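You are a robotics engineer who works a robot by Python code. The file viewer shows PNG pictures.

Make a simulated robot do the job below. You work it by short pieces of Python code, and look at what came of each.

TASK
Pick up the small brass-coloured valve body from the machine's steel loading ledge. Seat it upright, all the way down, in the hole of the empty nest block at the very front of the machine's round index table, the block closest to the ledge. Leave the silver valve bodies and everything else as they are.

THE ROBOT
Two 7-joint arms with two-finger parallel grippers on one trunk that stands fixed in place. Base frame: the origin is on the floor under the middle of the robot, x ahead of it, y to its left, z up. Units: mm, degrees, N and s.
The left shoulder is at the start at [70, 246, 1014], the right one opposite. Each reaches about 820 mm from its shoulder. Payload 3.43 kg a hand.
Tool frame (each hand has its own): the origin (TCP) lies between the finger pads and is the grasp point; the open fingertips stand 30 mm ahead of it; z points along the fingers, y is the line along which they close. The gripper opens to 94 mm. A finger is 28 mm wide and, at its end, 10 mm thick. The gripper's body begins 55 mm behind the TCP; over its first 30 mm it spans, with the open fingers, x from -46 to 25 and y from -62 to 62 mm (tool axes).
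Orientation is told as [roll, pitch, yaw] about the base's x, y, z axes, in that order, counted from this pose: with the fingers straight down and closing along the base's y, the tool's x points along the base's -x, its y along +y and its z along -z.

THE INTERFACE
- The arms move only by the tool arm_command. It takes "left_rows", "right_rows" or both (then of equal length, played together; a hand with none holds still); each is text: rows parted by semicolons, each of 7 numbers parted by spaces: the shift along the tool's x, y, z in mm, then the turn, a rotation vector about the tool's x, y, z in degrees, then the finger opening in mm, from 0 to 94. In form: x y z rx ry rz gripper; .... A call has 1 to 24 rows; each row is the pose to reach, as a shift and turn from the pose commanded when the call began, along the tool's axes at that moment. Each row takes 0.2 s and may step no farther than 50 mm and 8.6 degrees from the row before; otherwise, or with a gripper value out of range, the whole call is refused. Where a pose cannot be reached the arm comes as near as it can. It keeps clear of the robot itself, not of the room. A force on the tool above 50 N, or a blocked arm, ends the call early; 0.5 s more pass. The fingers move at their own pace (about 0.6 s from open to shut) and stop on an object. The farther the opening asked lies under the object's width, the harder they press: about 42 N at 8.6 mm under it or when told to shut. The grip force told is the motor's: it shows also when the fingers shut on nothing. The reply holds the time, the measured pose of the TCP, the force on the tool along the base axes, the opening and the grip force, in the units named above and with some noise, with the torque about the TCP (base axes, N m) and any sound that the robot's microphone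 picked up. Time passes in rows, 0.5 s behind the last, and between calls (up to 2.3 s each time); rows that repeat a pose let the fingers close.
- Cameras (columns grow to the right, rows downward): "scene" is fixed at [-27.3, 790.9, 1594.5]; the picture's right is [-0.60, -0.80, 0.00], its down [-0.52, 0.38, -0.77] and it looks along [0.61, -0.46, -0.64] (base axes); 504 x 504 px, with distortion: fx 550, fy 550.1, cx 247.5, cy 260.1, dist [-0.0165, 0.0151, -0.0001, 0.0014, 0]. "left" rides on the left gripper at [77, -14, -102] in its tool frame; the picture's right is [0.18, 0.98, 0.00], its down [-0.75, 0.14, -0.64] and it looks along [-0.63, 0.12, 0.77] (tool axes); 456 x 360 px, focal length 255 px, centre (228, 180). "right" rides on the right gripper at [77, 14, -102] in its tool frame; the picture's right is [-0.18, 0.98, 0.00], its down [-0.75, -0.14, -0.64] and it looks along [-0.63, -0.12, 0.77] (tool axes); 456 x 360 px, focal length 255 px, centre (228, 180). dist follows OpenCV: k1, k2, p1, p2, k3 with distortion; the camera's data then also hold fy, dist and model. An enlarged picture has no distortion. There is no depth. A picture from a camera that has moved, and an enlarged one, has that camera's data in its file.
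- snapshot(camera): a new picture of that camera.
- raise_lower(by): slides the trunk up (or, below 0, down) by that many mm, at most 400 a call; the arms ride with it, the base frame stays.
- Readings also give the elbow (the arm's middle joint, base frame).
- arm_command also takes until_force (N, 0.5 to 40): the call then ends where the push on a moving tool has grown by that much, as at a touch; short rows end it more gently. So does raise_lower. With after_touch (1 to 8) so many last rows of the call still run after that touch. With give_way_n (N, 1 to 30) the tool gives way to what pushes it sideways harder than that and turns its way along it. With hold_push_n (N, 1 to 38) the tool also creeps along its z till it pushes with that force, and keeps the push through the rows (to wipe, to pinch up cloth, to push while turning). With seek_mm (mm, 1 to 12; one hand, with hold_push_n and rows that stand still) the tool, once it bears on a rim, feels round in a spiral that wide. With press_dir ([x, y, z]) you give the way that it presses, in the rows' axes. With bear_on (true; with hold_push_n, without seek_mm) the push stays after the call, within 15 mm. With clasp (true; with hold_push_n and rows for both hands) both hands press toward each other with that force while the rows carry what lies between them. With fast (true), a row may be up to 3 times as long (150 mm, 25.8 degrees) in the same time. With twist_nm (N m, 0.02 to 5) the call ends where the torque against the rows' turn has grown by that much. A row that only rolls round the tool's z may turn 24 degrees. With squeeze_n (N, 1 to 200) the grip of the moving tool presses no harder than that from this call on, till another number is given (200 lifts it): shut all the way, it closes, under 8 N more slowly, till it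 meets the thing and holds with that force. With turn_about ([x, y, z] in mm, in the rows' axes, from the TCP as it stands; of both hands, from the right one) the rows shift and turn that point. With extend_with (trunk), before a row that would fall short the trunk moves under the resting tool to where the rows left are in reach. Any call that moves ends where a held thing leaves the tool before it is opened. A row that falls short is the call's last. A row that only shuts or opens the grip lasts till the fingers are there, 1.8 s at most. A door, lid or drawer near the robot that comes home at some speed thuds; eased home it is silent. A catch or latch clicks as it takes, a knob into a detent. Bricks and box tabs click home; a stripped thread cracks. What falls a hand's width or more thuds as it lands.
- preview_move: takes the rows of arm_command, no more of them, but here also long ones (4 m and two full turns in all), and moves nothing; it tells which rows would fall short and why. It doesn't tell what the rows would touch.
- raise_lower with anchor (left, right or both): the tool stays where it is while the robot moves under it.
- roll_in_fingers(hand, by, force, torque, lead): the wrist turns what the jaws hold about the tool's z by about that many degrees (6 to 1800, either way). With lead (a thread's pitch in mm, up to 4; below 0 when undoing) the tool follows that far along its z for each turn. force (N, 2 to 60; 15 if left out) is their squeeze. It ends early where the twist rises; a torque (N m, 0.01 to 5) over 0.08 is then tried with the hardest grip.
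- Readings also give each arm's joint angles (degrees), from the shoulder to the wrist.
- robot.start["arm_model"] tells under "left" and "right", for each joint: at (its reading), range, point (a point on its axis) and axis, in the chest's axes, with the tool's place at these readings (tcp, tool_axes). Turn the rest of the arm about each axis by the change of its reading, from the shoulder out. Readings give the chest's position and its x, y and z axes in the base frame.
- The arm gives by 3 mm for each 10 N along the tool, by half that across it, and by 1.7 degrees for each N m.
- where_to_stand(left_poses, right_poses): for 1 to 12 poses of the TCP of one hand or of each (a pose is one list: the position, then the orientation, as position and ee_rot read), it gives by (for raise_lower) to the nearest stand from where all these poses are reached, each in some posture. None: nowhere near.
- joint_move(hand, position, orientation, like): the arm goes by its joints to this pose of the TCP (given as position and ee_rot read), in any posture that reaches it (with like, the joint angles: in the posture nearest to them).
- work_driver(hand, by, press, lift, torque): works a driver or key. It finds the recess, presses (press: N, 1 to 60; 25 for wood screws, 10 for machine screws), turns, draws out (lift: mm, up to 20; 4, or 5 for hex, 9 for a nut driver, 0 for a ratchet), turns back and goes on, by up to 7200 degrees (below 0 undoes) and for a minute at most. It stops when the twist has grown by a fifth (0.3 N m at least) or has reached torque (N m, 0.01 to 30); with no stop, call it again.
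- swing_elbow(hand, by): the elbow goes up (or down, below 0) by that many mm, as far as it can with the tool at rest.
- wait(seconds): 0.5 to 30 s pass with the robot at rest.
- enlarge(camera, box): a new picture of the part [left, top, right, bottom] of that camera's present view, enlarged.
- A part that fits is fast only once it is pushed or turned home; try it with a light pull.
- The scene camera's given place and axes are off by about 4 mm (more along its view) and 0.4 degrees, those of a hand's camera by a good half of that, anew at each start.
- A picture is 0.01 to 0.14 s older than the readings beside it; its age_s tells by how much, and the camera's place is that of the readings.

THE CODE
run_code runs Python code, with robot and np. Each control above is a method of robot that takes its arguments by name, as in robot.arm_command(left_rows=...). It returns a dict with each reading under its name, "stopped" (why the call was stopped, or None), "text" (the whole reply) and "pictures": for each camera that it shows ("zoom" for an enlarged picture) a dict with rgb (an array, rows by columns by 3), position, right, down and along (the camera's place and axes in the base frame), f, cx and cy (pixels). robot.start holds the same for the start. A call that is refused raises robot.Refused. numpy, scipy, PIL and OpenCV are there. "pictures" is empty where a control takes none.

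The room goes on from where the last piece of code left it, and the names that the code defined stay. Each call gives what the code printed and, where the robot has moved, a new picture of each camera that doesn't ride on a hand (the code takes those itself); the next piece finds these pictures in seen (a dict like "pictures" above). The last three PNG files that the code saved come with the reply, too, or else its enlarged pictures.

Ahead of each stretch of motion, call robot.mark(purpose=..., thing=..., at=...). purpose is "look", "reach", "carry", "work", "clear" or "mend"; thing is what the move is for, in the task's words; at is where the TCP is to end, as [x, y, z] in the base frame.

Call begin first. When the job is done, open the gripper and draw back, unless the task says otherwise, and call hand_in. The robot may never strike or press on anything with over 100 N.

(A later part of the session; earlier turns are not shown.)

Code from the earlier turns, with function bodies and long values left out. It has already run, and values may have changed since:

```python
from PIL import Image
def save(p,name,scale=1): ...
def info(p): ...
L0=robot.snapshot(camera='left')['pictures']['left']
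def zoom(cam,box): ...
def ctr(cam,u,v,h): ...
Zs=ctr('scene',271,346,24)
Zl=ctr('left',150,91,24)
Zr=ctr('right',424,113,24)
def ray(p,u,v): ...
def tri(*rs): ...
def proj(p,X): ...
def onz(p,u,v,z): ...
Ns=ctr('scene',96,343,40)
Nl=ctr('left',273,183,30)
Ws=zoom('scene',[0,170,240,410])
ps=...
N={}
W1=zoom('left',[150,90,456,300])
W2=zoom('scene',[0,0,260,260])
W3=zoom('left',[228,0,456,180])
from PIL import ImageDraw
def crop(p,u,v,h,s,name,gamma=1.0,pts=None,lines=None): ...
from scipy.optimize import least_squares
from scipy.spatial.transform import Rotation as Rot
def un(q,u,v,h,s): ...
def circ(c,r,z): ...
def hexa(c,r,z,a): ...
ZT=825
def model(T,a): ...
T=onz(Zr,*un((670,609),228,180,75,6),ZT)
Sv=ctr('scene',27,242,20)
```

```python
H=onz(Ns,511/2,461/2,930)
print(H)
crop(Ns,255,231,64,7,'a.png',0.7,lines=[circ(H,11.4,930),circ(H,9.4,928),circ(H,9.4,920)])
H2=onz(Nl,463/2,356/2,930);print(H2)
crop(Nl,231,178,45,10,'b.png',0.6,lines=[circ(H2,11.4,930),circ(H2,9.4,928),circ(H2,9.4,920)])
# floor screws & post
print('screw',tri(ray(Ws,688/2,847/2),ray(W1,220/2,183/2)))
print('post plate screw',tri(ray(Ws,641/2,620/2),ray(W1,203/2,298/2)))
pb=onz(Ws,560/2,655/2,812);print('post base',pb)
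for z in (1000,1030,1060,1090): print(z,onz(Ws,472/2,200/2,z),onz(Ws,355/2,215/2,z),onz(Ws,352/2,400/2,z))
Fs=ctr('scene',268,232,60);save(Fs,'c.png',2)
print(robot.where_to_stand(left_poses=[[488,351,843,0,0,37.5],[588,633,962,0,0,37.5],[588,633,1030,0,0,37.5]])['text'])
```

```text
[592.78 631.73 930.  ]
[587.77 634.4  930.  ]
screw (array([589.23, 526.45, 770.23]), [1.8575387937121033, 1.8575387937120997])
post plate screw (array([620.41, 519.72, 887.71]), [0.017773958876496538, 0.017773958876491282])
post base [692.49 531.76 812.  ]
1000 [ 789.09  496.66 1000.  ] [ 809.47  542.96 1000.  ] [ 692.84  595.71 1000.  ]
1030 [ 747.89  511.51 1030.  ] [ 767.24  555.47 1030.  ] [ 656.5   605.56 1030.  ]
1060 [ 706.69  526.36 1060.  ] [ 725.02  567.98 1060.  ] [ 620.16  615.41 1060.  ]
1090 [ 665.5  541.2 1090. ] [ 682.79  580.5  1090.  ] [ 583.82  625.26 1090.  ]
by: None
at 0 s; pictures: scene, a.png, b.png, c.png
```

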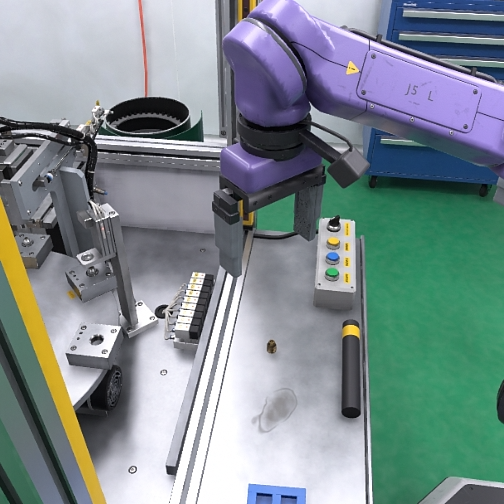

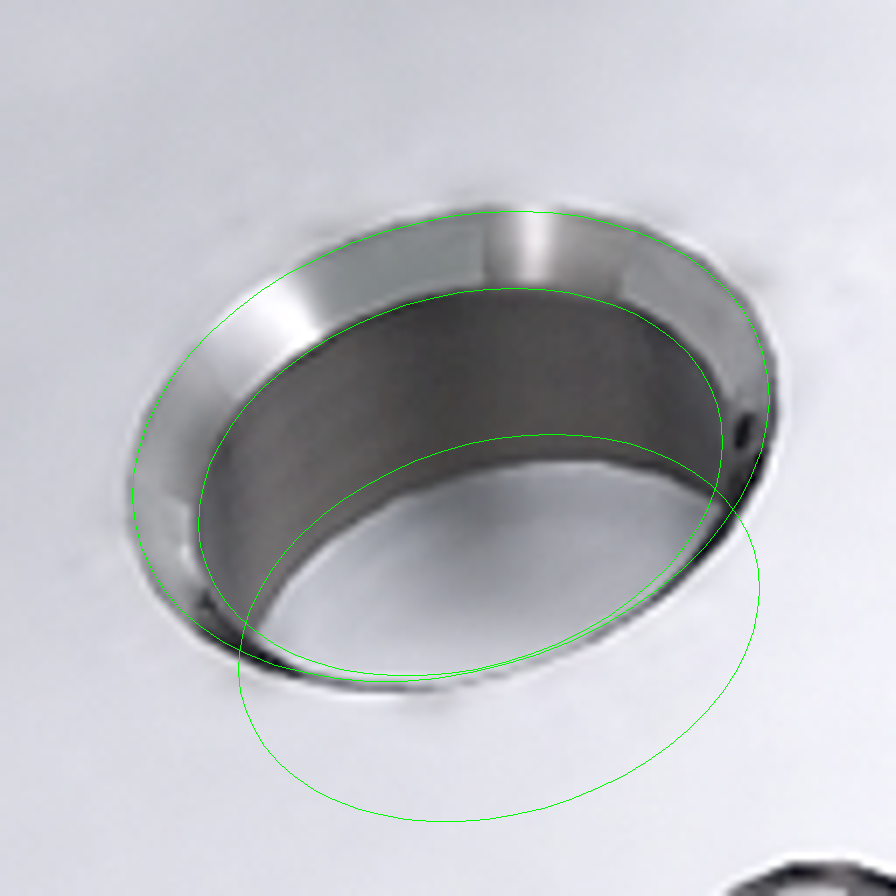

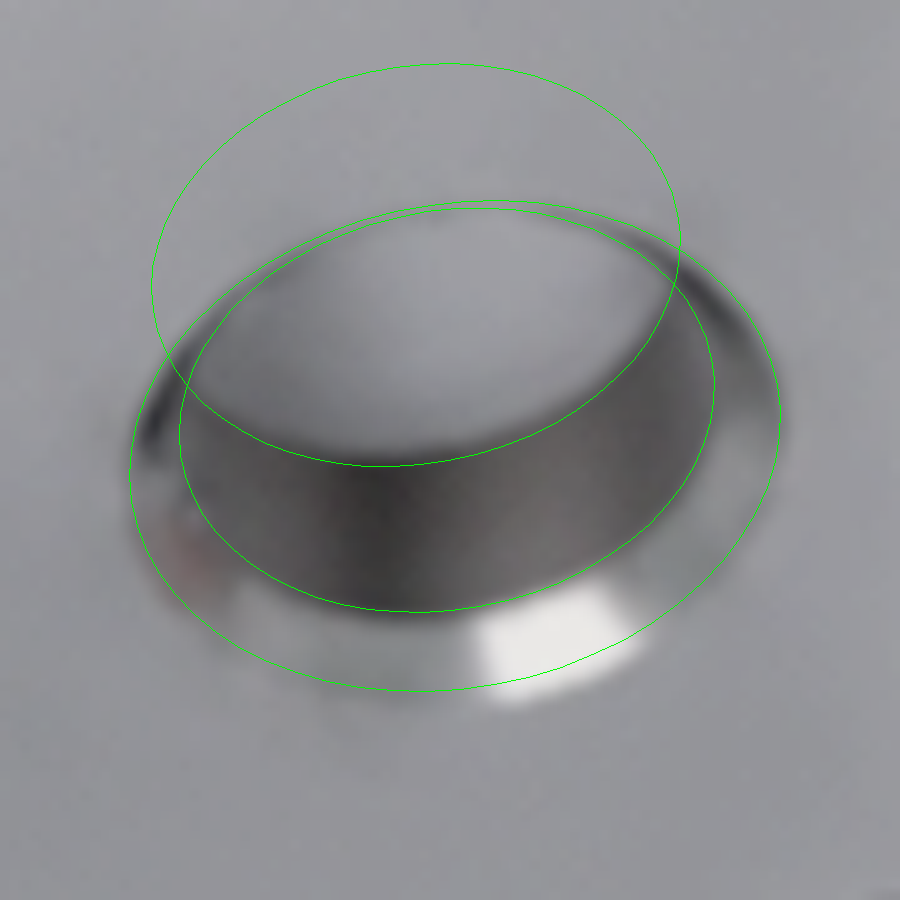

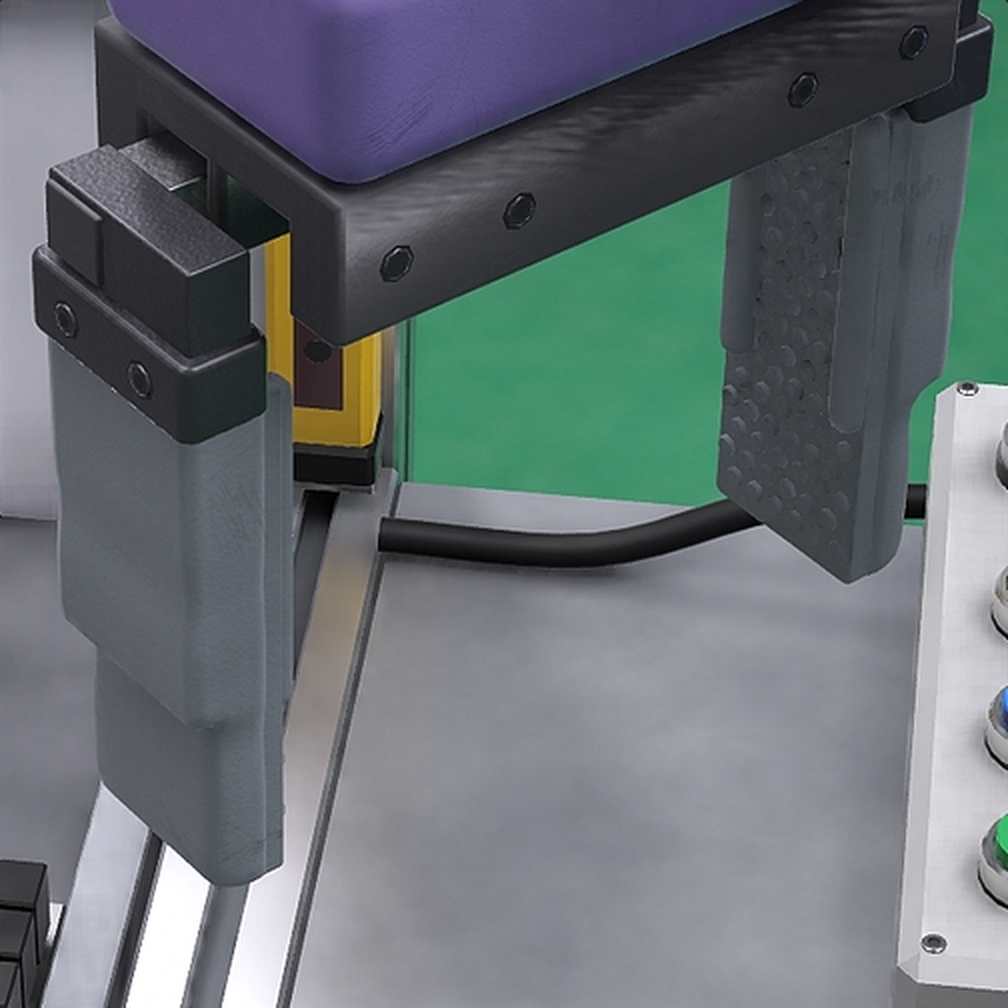

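```python
R00=np.diag([-1.,1,-1])
def Rof(rpy): return Rot.from_euler('xyz',rpy,degrees=True).as_matrix()@R00
for i in range(4):
    r=robot.snapshot(camera='left'); p=r['pictures']['left']; print(p['position'],p['along'].round(4).tolist(),r.get('left_position'),r.get('time'))
print(r['text'])
M=robot.start['arm_model']['left']
def fk(q):
    R=np.eye(3);t=np.zeros(3);pts=[]
    for i in range(7):
        p=np.array(M['point'][i]);a=np.array(M['axis'][i]);a=a/np.linalg.norm(a)
        pts.append(R@p+t)
        Ri=Rot.from_rotvec(a*np.radians(q[i]-M['at'][i])).as_matrix()
        t=R@(p-Ri@p)+t;R=R@Ri
    return R@np.array(M['tcp'])+t,R@np.array(M['tool_axes']).T,pts
for e in (2,10,15,20,25,30,35,40,50):
    q=list(M['at']);q[3]=e;_,_,pts=fk(q);print(e,np.linalg.norm(pts[5]-pts[1]))
print(Rof([0,-15,37.5]))
for th in (5,8,10,12,15,18,20):
    print(th,robot.where_to_stand(left_poses=[[484,348,849,0,-th,37.5],[584,630,966,0,-th,37.5],[584,630,1000,0,-th,37.5]])['text'])
```

```text
[ 260.4  473.8 1339.4] [0.6318, 0.1205, -0.7657] None None
[ 260.4  473.8 1339.4] [0.6318, 0.1205, -0.7657] None None
[ 260.4  473.8 1339.4] [0.6318, 0.1205, -0.7657] None None
[ 260.4  473.8 1339.4] [0.6318, 0.1205, -0.7657] None None
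taken
2 624.940918366207
10 626.8093636658665
15 626.43429563792
20 624.8728796329169
25 622.1281338350792
30 618.2053649041213
35 613.1121596187942
40 606.8583730329232
50 590.9197232197877
[[-0.77 -0.61  0.21]
 [-0.59  0.79  0.16]
 [-0.26  0.   -0.97]]
5 by: None
8 by: None
10 by: None
12 by: None
15 by: None
18 by: 100.0
20 by: 100.0
at 0 s; pictures: scene
```

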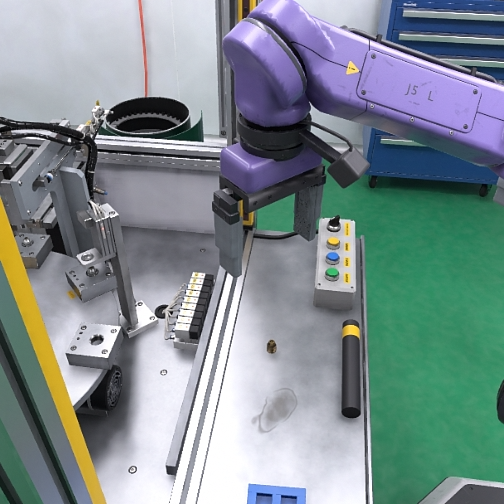

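```python
cmdP=np.array(robot.start['left_position'],float); cmdR=Rof([0,0,0])
def rows(poses,P0=None,R0_=None):
    P0=cmdP if P0 is None else P0; R0_=cmdR if R0_ is None else R0_
    out=[]
    for P,R,g in poses:
        s=R0_.T@(np.asarray(P,float)-P0); w=Rot.from_matrix(R0_.T@R).as_rotvec(degrees=True)
        out.append(' '.join('%.2f'%x for x in [*s,*w,g]))
    return '; '.join(out)
for th in (8,10,12,15,18,20,22,25,30):
    R=Rof([0,-th,37.5]); off=-R@np.array([3,0,30.])
    G=np.array([488,351,820])+off; Sx=np.array([588,634,937])+off
    up=np.array([0,0,1.])
    r=robot.preview_move(left_rows=rows([(G+60*up,R,40),(G,R,40),(G+150*up,R,0),(Sx+35*up,R,0),(Sx,R,0)]))
    print(th,G,Sx,r['text'], robot.where_to_stand(left_poses=[[*G,0,-th,37.5],[*Sx,0,-th,37.5],[*(Sx+35*up),0,-th,37.5]])['text'])
    w=Sx-R[:,2]*190-np.array([70,244.5,1014]);print('   ',np.linalg.norm(w[:2]),w[2],np.linalg.norm(w))
```

```text
8 [487.04 350.27 850.13] [587.04 633.27 967.13] left hand would fall short: row 1, 4, 5 (row 1: the arm would meet the robot's body; short by 239.0 mm and 24.0 degrees; the last pose is in reach with the trunk moved by 50.0 mm; with extend_with the robot looks for a place from which the rows are in reach) by: None
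    620.4545920578396 141.2764944260257 636.3355629563438
10 [486.21 349.63 850.07] [586.21 632.63 967.07] left hand would fall short: row 4 (row 4: the arm is stretched; short by 11.0 mm and 0.0 degrees; another posture of the arm reaches the last pose; with extend_with the robot looks for a place from which the rows are in reach) by: None
    612.8540943782035 140.1786501956865 628.6813143133909
12 [485.38 348.99 849.97] [585.38 631.99 966.97] left hand would fall short: row 1 (row 1: the arm would meet the robot's body; short by 239.0 mm and 25.0 degrees; another posture of the arm reaches the last pose; with extend_with the robot looks for a place from which the rows are in reach) by: None
    605.2965488746446 138.8162072338905 621.0103473134385
15 [484.14 348.04 849.75] [584.14 631.04 966.75] left hand would fall short: row 1 (row 1: the arm would meet the robot's body; short by 263.0 mm and 27.0 degrees; another posture of the arm reaches the last pose; with extend_with the robot looks for a place from which the rows are in reach) by: None
    594.0608911293406 136.2801389189026 609.4920989095278
18 [482.91 347.09 849.46] [582.91 630.09 966.46] left hand would fall short: row 1 (row 1: the arm would meet the robot's body; short by 253.0 mm and 27.0 degrees; another posture of the arm reaches the last pose; with extend_with the robot looks for a place from which the rows are in reach) by: 100.0
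    582.9733752712568 133.1594845680586 597.9877963684482
20 [482.1  346.47 849.22] [582.1  629.47 966.22] left hand would fall short: row 1, 2, 3 (row 1: the arm would meet the robot's body; short by 265.0 mm and 29.0 degrees; another posture of the arm reaches the last pose; with extend_with the robot looks for a place from which the rows are in reach) by: 100.0
    575.6790259288615 130.75843700287692 590.3423665482921
22 [481.29 345.85 848.94] [581.29 628.85 965.94] left hand would fall short: row 1, 2, 3 (row 1: the arm would meet the robot's body; short by 276.0 mm and 31.0 degrees; another posture of the arm reaches the last pose; with extend_with the robot looks for a place from which the rows are in reach) by: 100.0
    568.4729214252615 128.10426778494093 582.7282092180602
25 [480.1  344.94 848.46] [580.1  627.94 965.46] left hand would fall short: row 1, 2, 3, 4 (row 1: the arm would meet the robot's body; short by 265.0 mm and 31.0 degrees; another posture of the arm reaches the last pose; with extend_with the robot looks for a place from which the rows are in reach) by: 100.0
    557.8483968949422 123.65556793328506 571.3891260771071
30 [478.16 343.45 847.48] [578.16 626.45 964.48] left hand would fall short: row 1, 2, 3, 4 (row 1: the arm would meet the robot's body; short by 286.0 mm and 35.0 degrees; another posture of the arm reaches the last pose; with extend_with the robot looks for a place from which the rows are in reach) by: 100.0
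    540.7047051579768 115.02558883257643 552.8041825694299
at 0 s; pictures: scene
```

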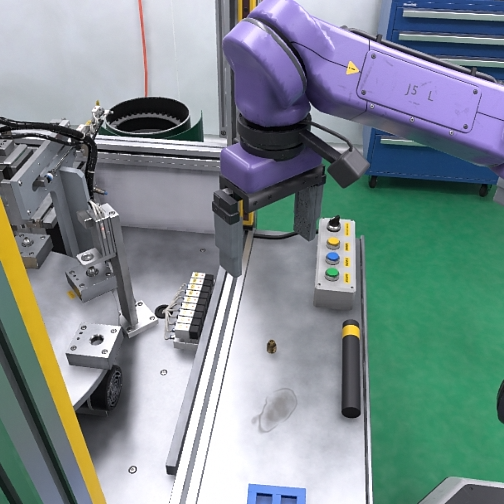

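```python
TH=16; YAW=37.5
RG=Rof([0,-TH,YAW]); off=-RG@np.array([3,0,30.])
G=np.array([488,351,820])+off; Sx=np.array([588,634,937])+off
def sm(t): t=np.clip(t,0,1); return t*t*(3-2*t)
def bez(ps,t):
    ps=[np.asarray(p,float) for p in ps]
    while len(ps)>1: ps=[a*(1-t)+b*t for a,b in zip(ps[:-1],ps[1:])]
    return ps[0]
PRE=G+60*up
def way(c1,c2,t0,t1,n=16):
    out=[]
    for i in range(1,n+1):
        t=i/n; k=sm((t-t0)/(t1-t0))
        out.append((bez([cmdP,c1,c2,PRE],sm(t)),Rof([0,-TH*k,YAW*k]),94-(94-36)*sm(t)))
    return out
tail=[(G,RG,36),(G+150*up,RG,0),(Sx+30*up,RG,0),(Sx,RG,0)]
for c1,c2 in (([390,440,1130],PRE+60*up),([350,490,1080],PRE+60*up),([440,490,1130],PRE+60*up),([400,520,1050],PRE+[0,60,40]),([450,440,1230],PRE+150*up)):
  for t0,t1 in ((0,1),(0.4,1),(0,0.6)):
    print(c1,t0,t1,robot.preview_move(left_rows=rows(way(c1,c2,t0,t1)+tail))['text'])
lo=np.array(M['range'])[:,0];hi=np.array(M['range'])[:,1]
CH=np.array([0.2,-1.7,1013.6])
def ik(P,R,q0,q3=None):
    def f(q):
        p,r,_=fk(q); e=[*(p+CH-P),*(Rot.from_matrix(r@R.T).as_rotvec(degrees=True)*3),*(0.003*(q-q0))]
        if q3 is not None: e.append(q[2]-q3)
        return e
    s=least_squares(f,np.clip(q0,lo+.1,hi-.1),bounds=(lo,hi)); return s.x,np.linalg.norm(s.fun[:6]),fk(s.x)[2][3]+CH
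for P in (G,Sx):
    for q3 in (0,-30,-55,-80,-110): print(ik(P,RG,np.array([90,20,q3,70,60,-100,0.]),q3))
```

```text
[390, 440, 1130] 0 1 every row is in reach
[390, 440, 1130] 0.4 1 every row is in reach
[390, 440, 1130] 0 0.6 left hand would fall short: row 6, 7, 8, 9, 10, 11, 12, 13, 14, 15, 16, 17, 18 (row 6: the arm would meet the robot's body; short by 10.0 mm and 2.0 degrees; another posture of the arm reaches the last pose; with extend_with the robot looks for a place from which the rows are in reach)
[350, 490, 1080] 0 1 every row is in reach
[350, 490, 1080] 0.4 1 every row is in reach
[350, 490, 1080] 0 0.6 left hand would fall short: row 6, 7, 8, 9, 10, 11, 12, 13, 14, 15, 16, 17, 18 (row 6: the arm would meet the robot's body; short by 10.0 mm and 2.0 degrees; another posture of the arm reaches the last pose; with extend_with the robot looks for a place from which the rows are in reach)
[440, 490, 1130] 0 1 every row is in reach
[440, 490, 1130] 0.4 1 every row is in reach
[440, 490, 1130] 0 0.6 every row is in reach
[400, 520, 1050] 0 1 every row is in reach
[400, 520, 1050] 0.4 1 every row is in reach
[400, 520, 1050] 0 0.6 every row is in reach
[450, 440, 1230] 0 1 every row is in reach
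[450, 440, 1230] 0.4 1 every row is in reach
[450, 440, 1230] 0 0.6 every row is in reach
(array([159.31,  25.62,  -0.  , 116.84, -43.8 , -44.22,  80.49]), np.float64(0.0016160042509985137), array([ 190.05,  369.61, 1247.48]))
(array([148.35, -23.  , -26.02, 116.64,  57.63, -40.01,   0.67]), np.float64(1.3020059307595127), array([ 235.25,  143.29, 1230.9 ]))
(array([146.68, -23.  , -28.52, 115.5 ,  61.88, -43.54,  -2.01]), np.float64(8.869761221503326), array([ 241.25,  144.35, 1226.7 ]))
(array([144.77, -23.  , -31.23, 114.22,  66.07, -47.49,  -4.26]), np.float64(16.833563780513725), array([ 247.96,  145.47, 1221.67]))
(array([142.02, -23.  , -34.87, 112.41,  71.21, -52.98,  -6.38]), np.float64(27.15986690449357), array([ 257.29,  146.93, 1214.03]))
(array([133.43,  39.1 ,  -0.  ,  40.9 ,  -4.49, -83.05,  33.38]), np.float64(0.0007678736117100887), array([ 253.65,  427.04, 1146.68]))
(array([129.51,  26.81, -30.  ,  40.89,  31.54, -80.65,  20.83]), np.float64(0.00023050003318998794), array([ 280.62,  388.26, 1154.07]))
(array([121.32,  18.55, -55.  ,  40.88,  65.34, -85.76,  13.32]), np.float64(0.00015644799943001934), array([ 306.8 ,  359.58, 1137.88]))
(array([110.6 ,  14.28, -80.  ,  40.88,  99.44, -96.11,  11.85]), np.float64(0.00034332541111724464), array([ 327.8 ,  344.15, 1105.1 ]))
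(array([  96.96,   15.44, -110.  ,   40.88,  141.01, -111.9 ,   18.74]), np.float64(0.000473467402247488), array([ 338.52,  348.38, 1056.72]))
at 0 s; pictures: scene
```

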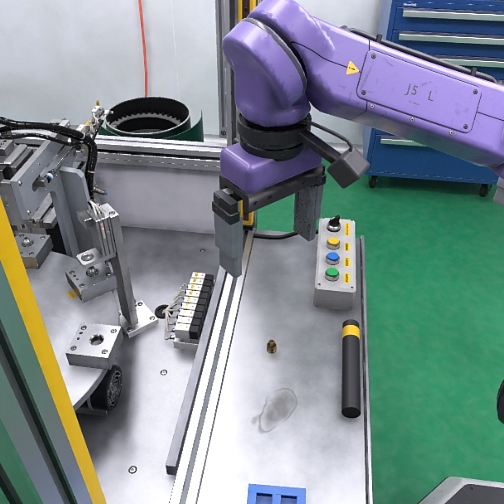

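```python
Bs=zoom('scene',[295,215,395,315]);Bl=zoom('left',[0,60,114,150]);Br=zoom('right',[235,150,330,225])
save(Bs,'a.png',2);save(Bl,'b.png',2);save(Br,'c.png',2)
F0a=ctr('left',135,120,30);F0b=ctr('left',318,155,30)
```

```text
at 0 s; pictures: a.png, b.png, c.png
```

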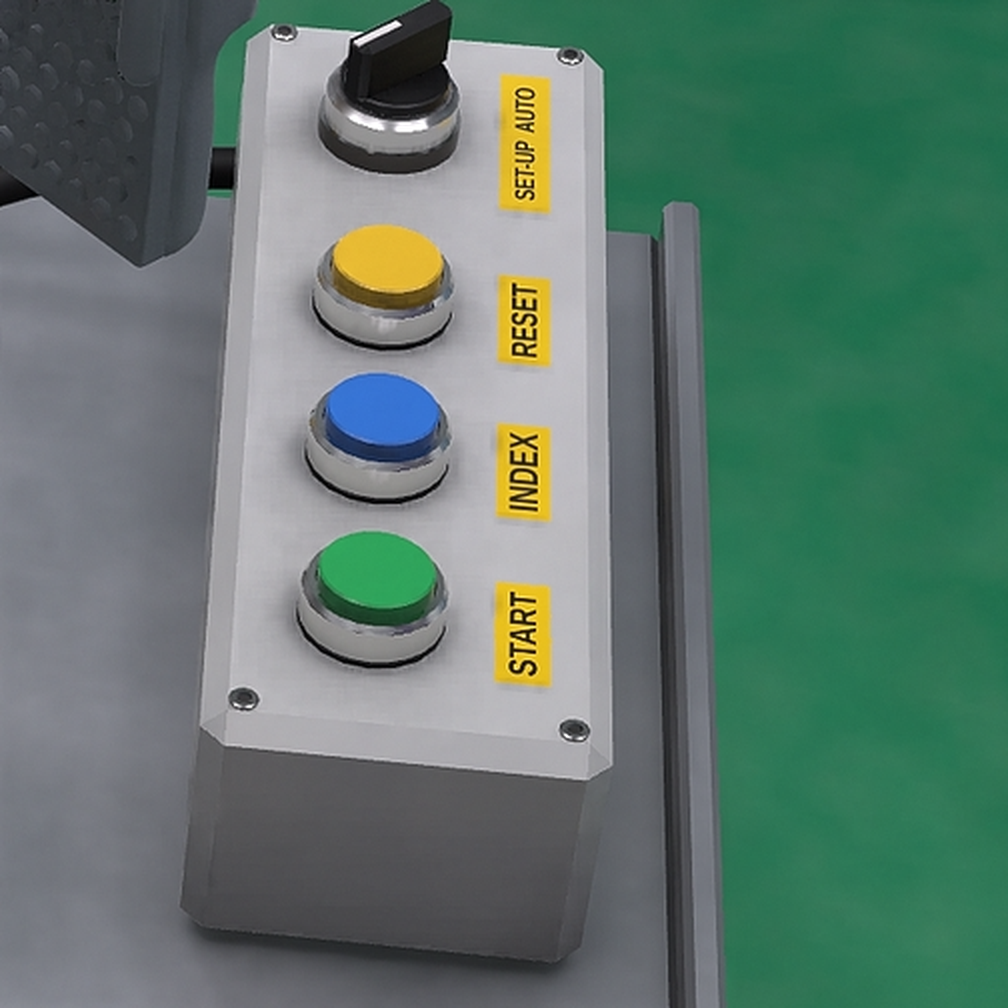

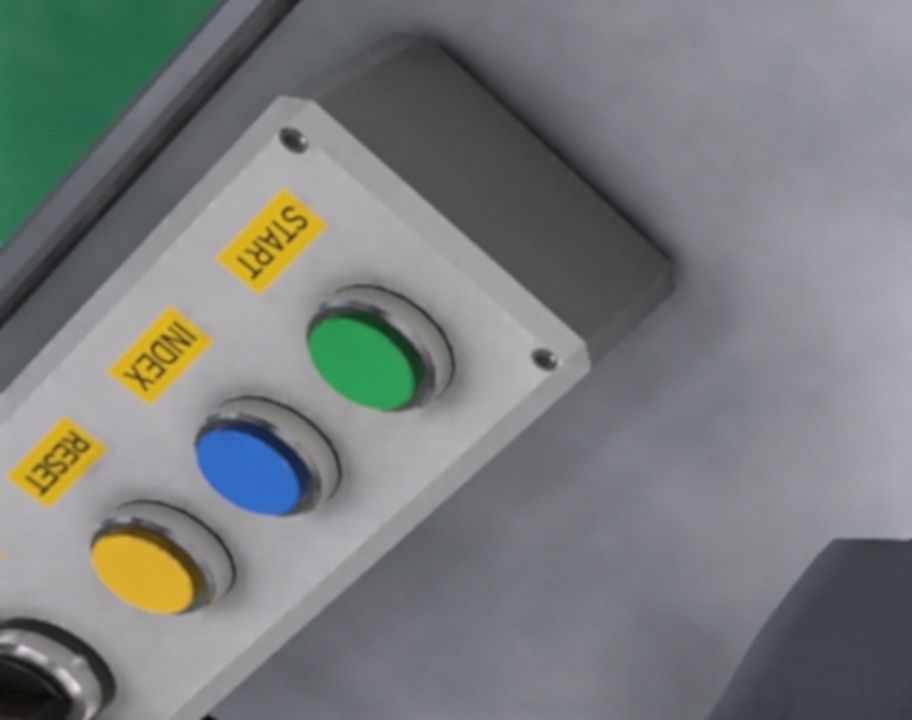

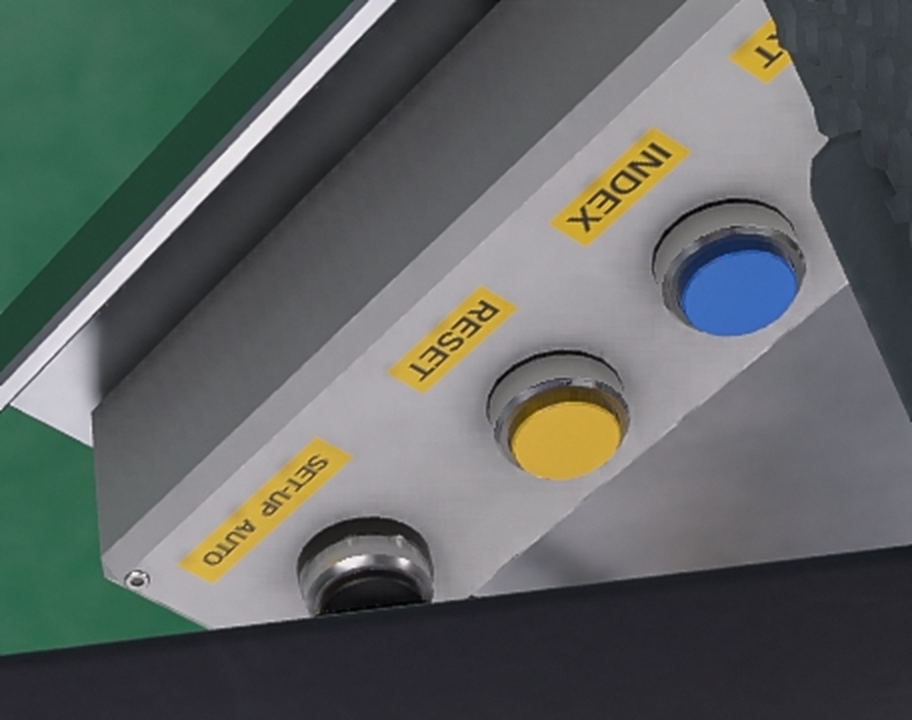

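```python
P0=np.array(robot.start['left_position']);Rr0=Rof(robot.start['left_ee_rot'])
def fing(P,R,g):
    return [np.array([[14,s*g/2,0],[14,s*g/2,30],[-14,s*g/2,30],[-14,s*g/2,0]])@R.T+P for s in (-1,1)]
crop(F0a,228,180,180,2,'a.png',0.6,lines=fing(P0,Rr0,94));crop(F0b,228,180,180,2,'b.png',0.6,lines=fing(P0,Rr0,94));crop(Fs,252,252,252,2,'c.png',0.8,lines=fing(P0,Rr0,94))
print(Rr0.T@(L0['position']-P0))
```

```text
[  78.14  -13.62 -102.9 ]
at 0 s; pictures: a.png, b.png, c.png
```

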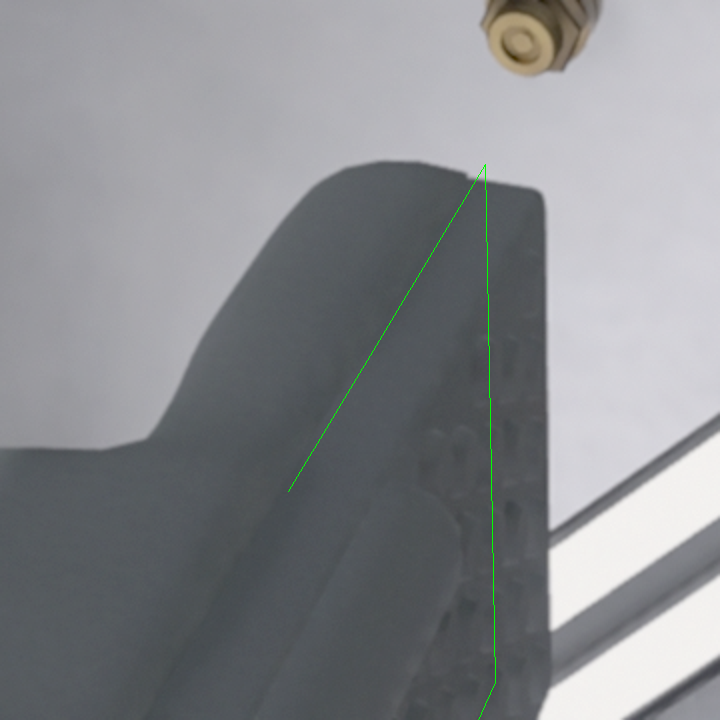

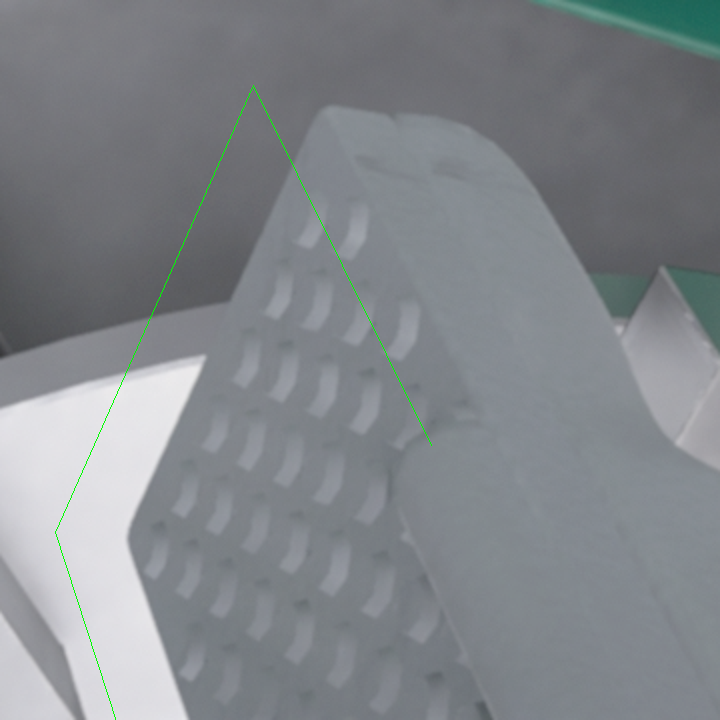

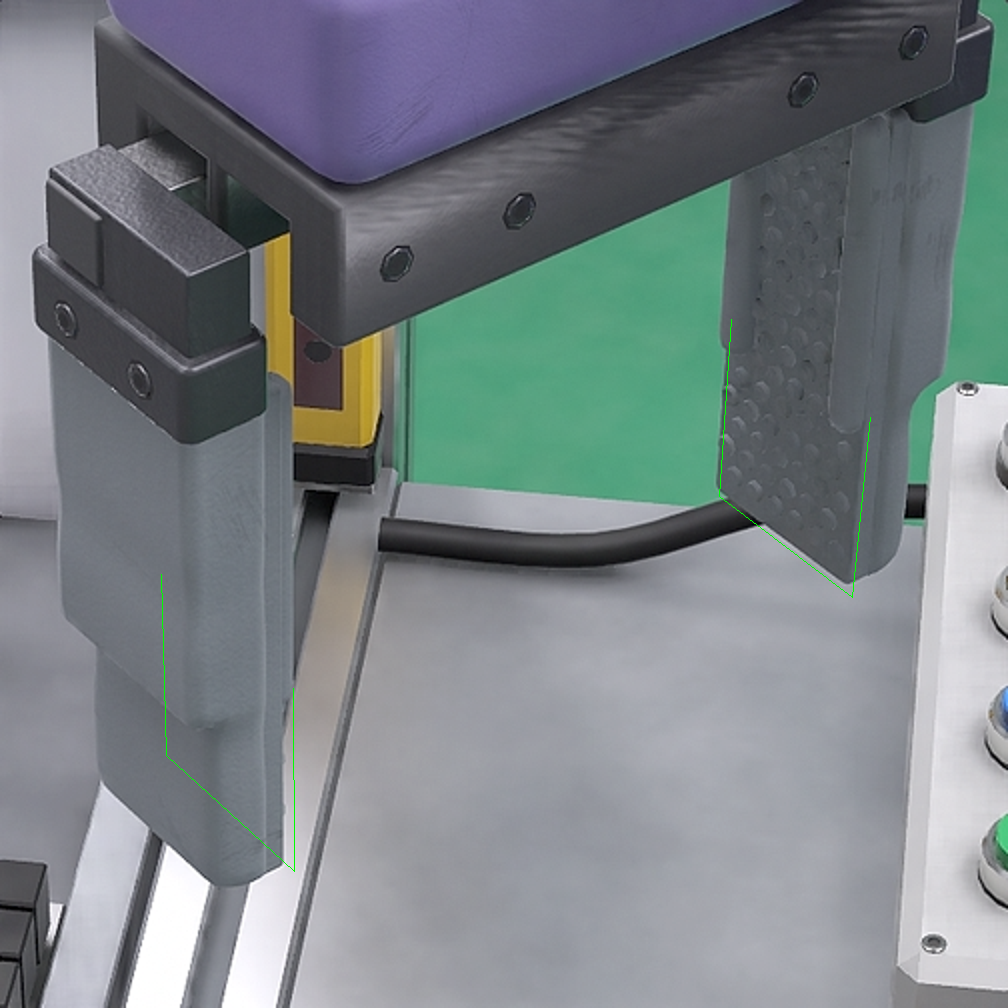

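```python
log=[]
def go(poses,**kw):
    global cmdP,cmdR
    r=robot.arm_command(left_rows=rows(poses),**kw)
    cmdP=np.array(poses[-1][0],float);cmdR=poses[-1][1]
    log.append((cmdP.copy(),r)); print(r['text']); print('cmd',cmdP); return r
G=np.array([488,349,820])+off
PRE=G+35*up
n=16
def way2(n):
    out=[]
    for i in range(1,n+1):
        t=i/n; k=sm((t-0.15)/0.8)
        out.append((bez([cmdP,[420,465,1130],PRE+100*up,PRE],sm(t)),Rof([0,-TH*k,YAW*k]),94-(94-32)*sm(t)))
    return out
w=way2(n)
print(np.linalg.norm(np.diff([cmdP]+[x[0] for x in w],axis=0),axis=1))
tail=[(G,RG,32),(G+150*up,RG,0),(Sx+30*up,RG,0),(Sx,RG,0)]
t=robot.preview_move(left_rows=rows(w+tail))['text'];print(t)
if t.startswith('every'):
    robot.mark(purpose='reach',thing='brass-coloured valve body',at=G.round(1).tolist())
    r1=go(w)
    print(r1['pictures'].keys())
    L1=robot.snapshot(camera='left')['pictures']['left'];R1=robot.snapshot(camera='right')['pictures']['right']
    save(L1,'a.png',2);save(R1,'b.png',2);print(info(L1),info(R1))
```

```text
[ 4.6  13.13 20.83 27.73 33.69 38.37 41.37 42.35 41.21 38.11 33.46 27.87
 21.88 15.85  9.77  3.39]
every row is in reach
time: 4.1
left_position: [483.5, 347.3, 884.7]
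left_ee_rot: [-0.1, -15.9, 37.5]
left_force: [0.2, -1.3, 0.0]
left_ft_torque: [0.02, 0.02, -0.02]
left_finger_gap: 31.6
left_grip_force: 0.0
left_joint angles: [157.4, -14.6, -19.9, 116.2, 35.0, -39.2, 17.1]
left_elbow: [205.2, 182.3, 1266.8]
right_position: [294.0, 14.0, 1152.1]
right_ee_rot: [0.0, 0.0, 0.0]
right_force: [0.4, -0.8, 0.5]
right_ft_torque: [0.0, 0.01, 0.0]
right_finger_gap: 94.3
right_grip_force: 0.1
right_joint angles: [145.3, 17.0, 90.6, 92.7, 99.0, 127.8, -143.4]
right_elbow: [229.3, -301.7, 1249.6]
left joints allow a turn about the tool's z of: [280.0, -20.0]
trunk travel left (down, up): [-594.0, 246.0]
chest position: [0.2, -1.7, 1013.1]
chest axes: [[1.0, 0.0, -0.0001], [0.0, 1.0, -0.0001], [0.0001, 0.0001, 1.0]]
cmd [483.73 345.72 884.66]
dict_keys([])
{'position': array([412.3, 275.3, 962.4]), 'right': array([-0.74,  0.67, -0.05]), 'down': array([0.35, 0.45, 0.82]), 'along': array([ 0.58,  0.59, -0.56]), 'f': 255.1, 'cx': 228.0, 'cy': 180.0, 'age_s': 0.064} {'position': array([ 216. ,   30.8, 1253.7]), 'right': array([ 0.18,  0.98, -0.  ]), 'down': array([ 0.75, -0.14,  0.64]), 'along': array([ 0.63, -0.12, -0.77]), 'f': 255.1, 'cx': 228.0, 'cy': 180.0, 'age_s': 0.073}
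at 4 s; pictures: scene, a.png, b.png
```

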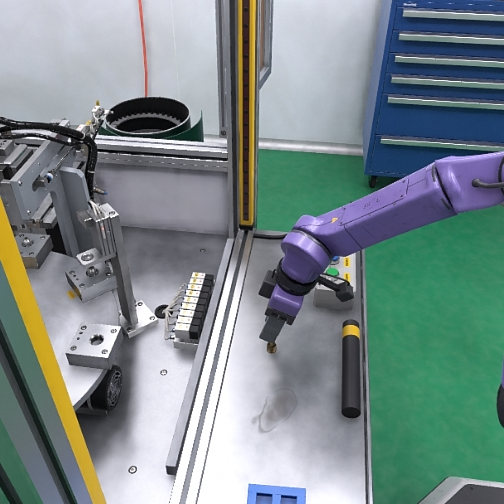

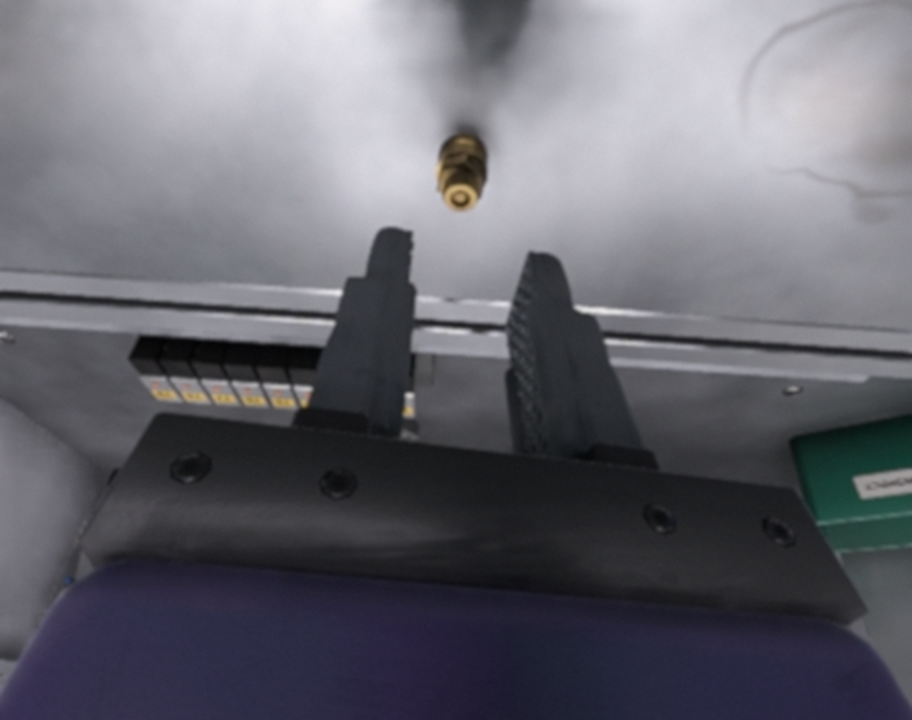

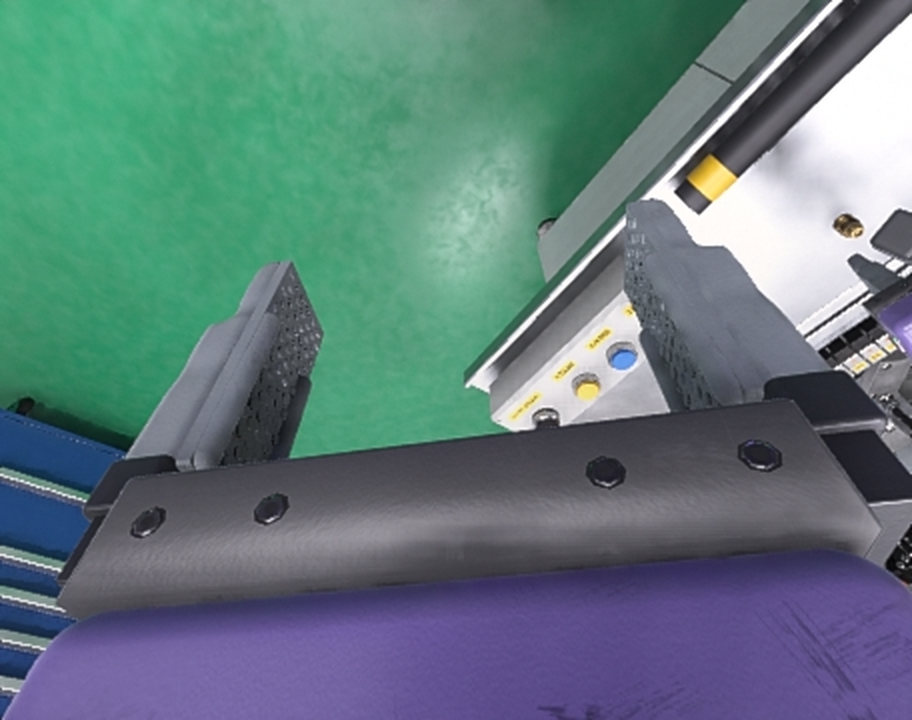

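```python
Z1l=zoom('left',[186,60,286,140]);Z1r=zoom('right',[399,100,456,145]);Z1s=ctr('scene',271,334,24)
save(Z1l,'a.png',2);save(Z1r,'b.png',2);save(Z1s,'c.png',2)
Z1p=ctr('left',231,86,24);Z1f=zoom('left',[180,105,290,192]);Z1sc=ctr('left',396,195,20);Z1sd=zoom('left',[0,150,50,190])
```

```text
at 4 s; pictures: a.png, b.png, c.png
```

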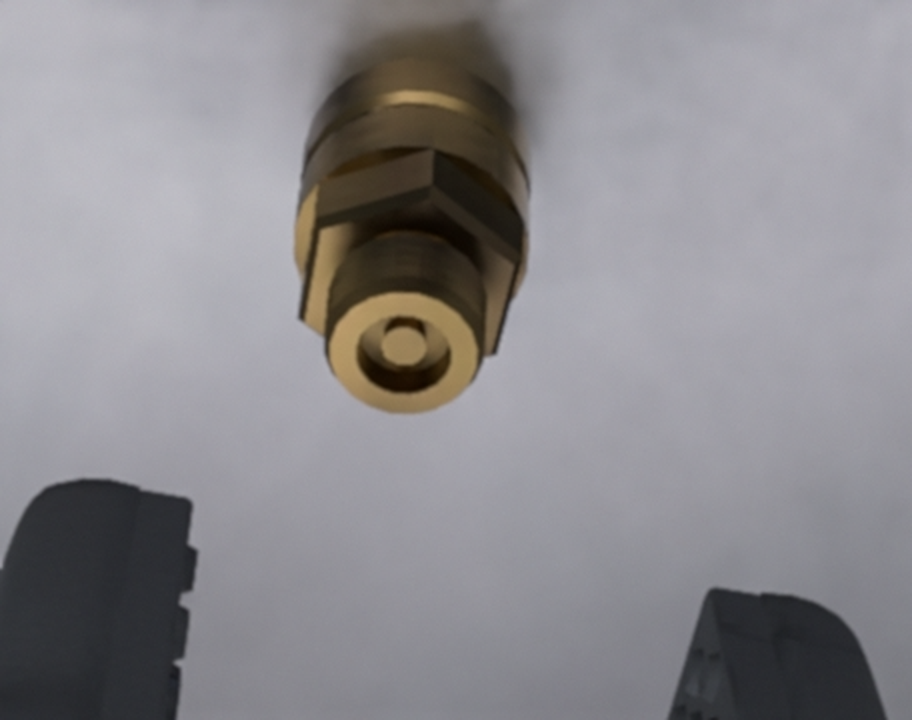

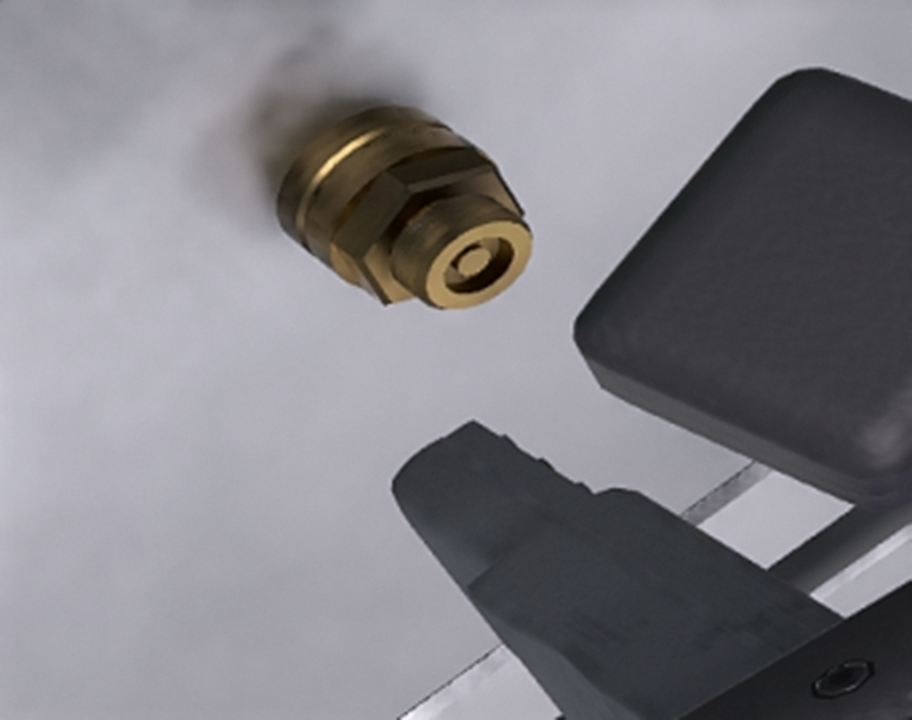

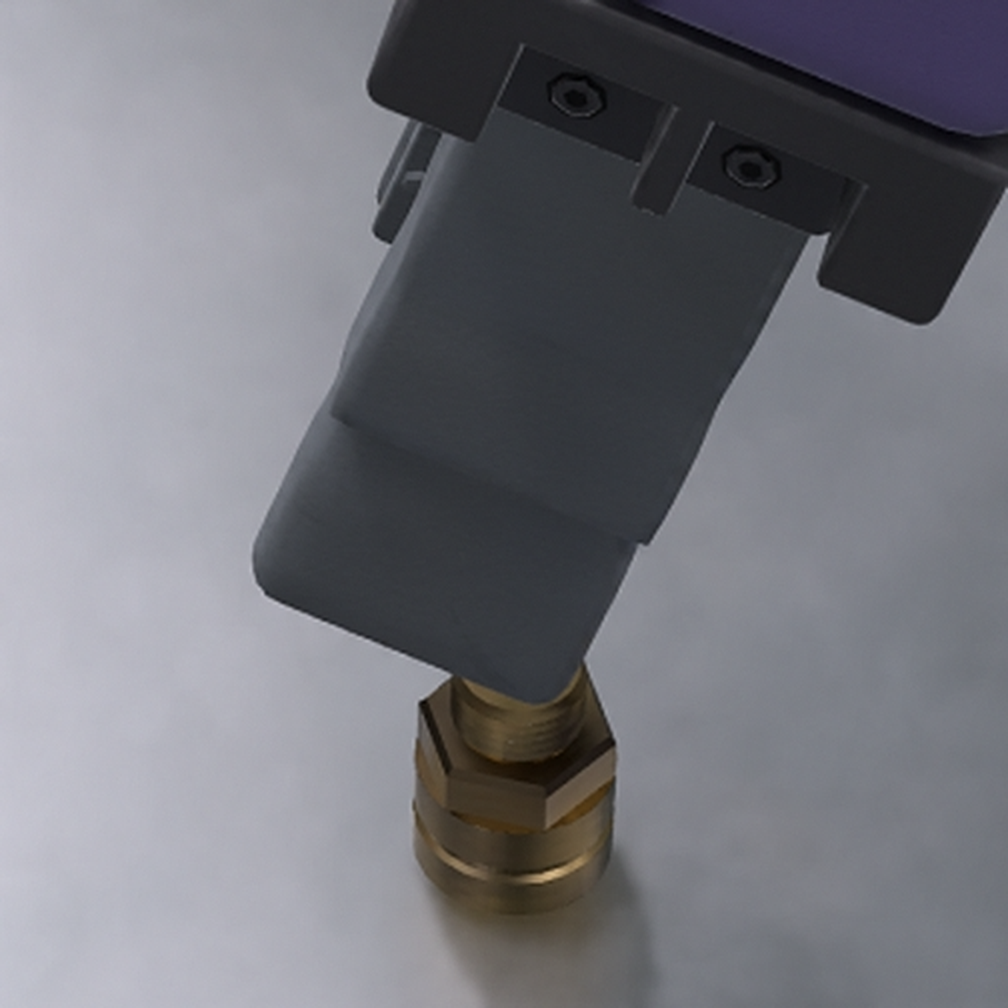

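```python
def sv(p,name,s=2,gamma=0.7,lines=None,pts=None):
    a=np.asarray(p['rgb']).astype(float)/255
    im=Image.fromarray((a**gamma*255).astype(np.uint8));im=im.resize((im.width*s,im.height*s),Image.BICUBIC)
    d=ImageDraw.Draw(im)
    for ln in lines or []: d.line([tuple(x) for x in proj(p,ln)*s],fill=(0,255,0),width=1)
    if pts is not None:
        for q in proj(p,pts)*s: d.ellipse([q[0]-2,q[1]-2,q[0]+2,q[1]+2],outline=(255,0,0))
    im.save(name)
sv(Z1p,'a.png');sv(Z1f,'b.png');sv(Z1sc,'c.png')
```

```text
at 4 s; pictures: a.png, b.png, c.png
```

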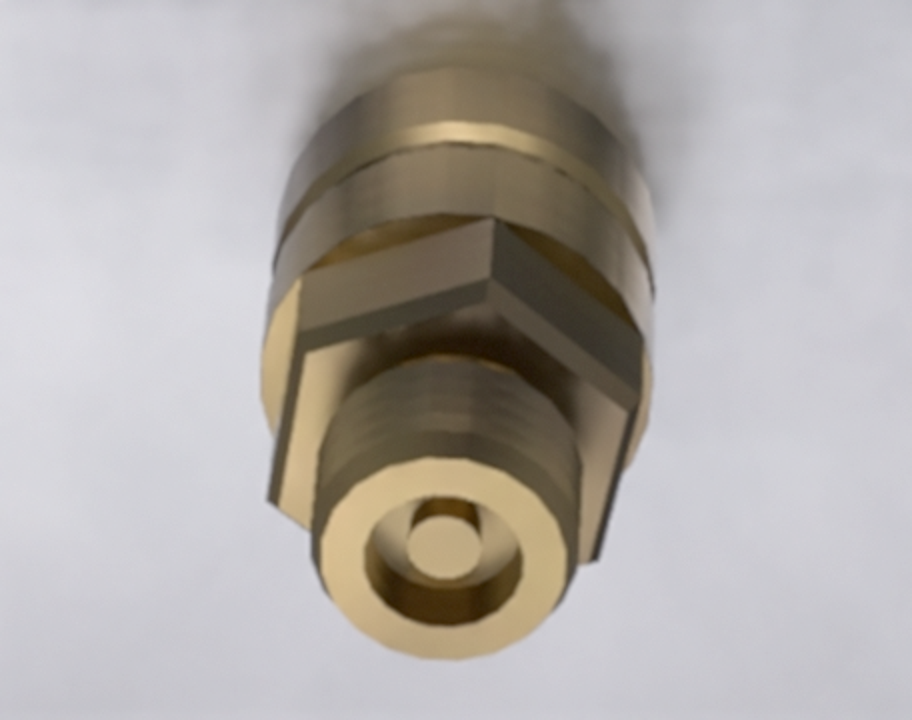

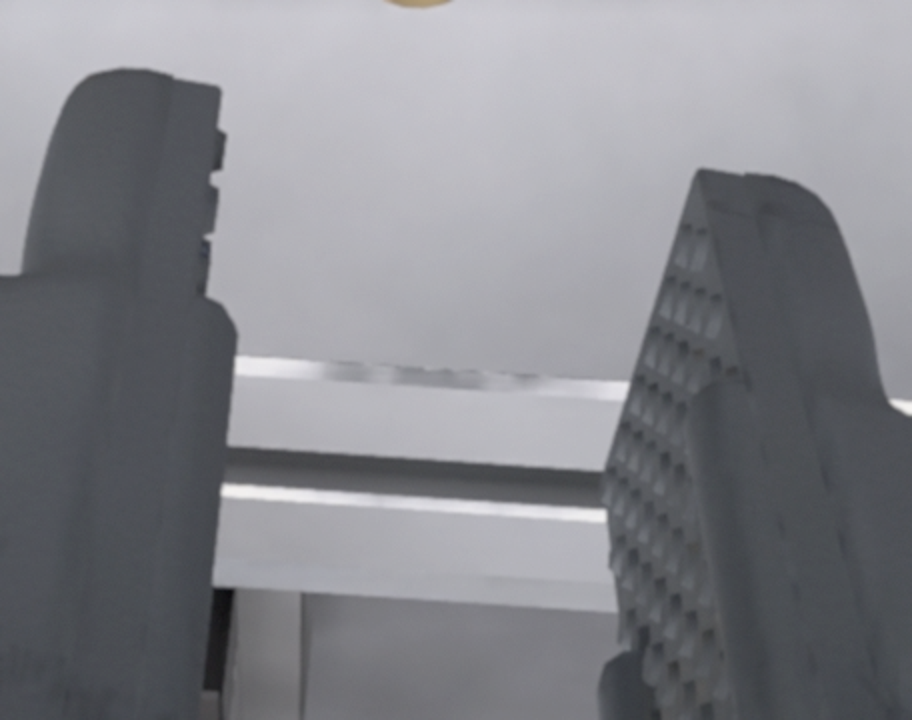

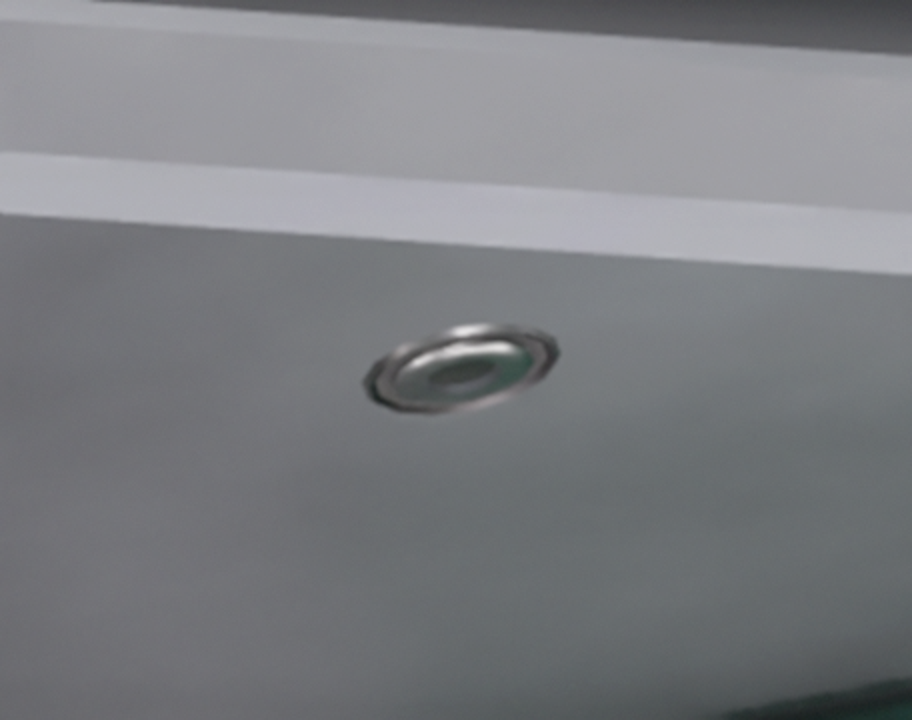

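```python
Z={'lb1':ctr('left',95,234,20),'lb2':ctr('left',169,241,20),'lb3':ctr('left',330,259,20),'lb4':ctr('left',389,265,20),'s2':ctr('scene',132,469,20),'s3':ctr('scene',202,250,20),'s1':ctr('scene',163,372,20),'l3':Z1sd}
def sheet(ps,name,cols=4,w=360):
    im=Image.new('RGB',(cols*w,((len(ps)+cols-1)//cols)*w))
    for i,p in enumerate(ps):
        a=((np.asarray(p['rgb'])/255.)**0.55*255).astype(np.uint8);h0,w0=a.shape[:2]
        t=Image.fromarray(a).crop(((w0-w)//2,(h0-w)//2,(w0+w)//2,(h0+w)//2));im.paste(t,((i%cols)*w,(i//cols)*w))
    im.save(name)
sheet([Z[k] for k in ('lb1','lb2','lb3','lb4')],'a.png',2);sheet([Z[k] for k in ('s1','s2','s3')],'b.png',2);sv(Z1sd,'c.png')
```

```text
at 4 s; pictures: a.png, b.png, c.png
```

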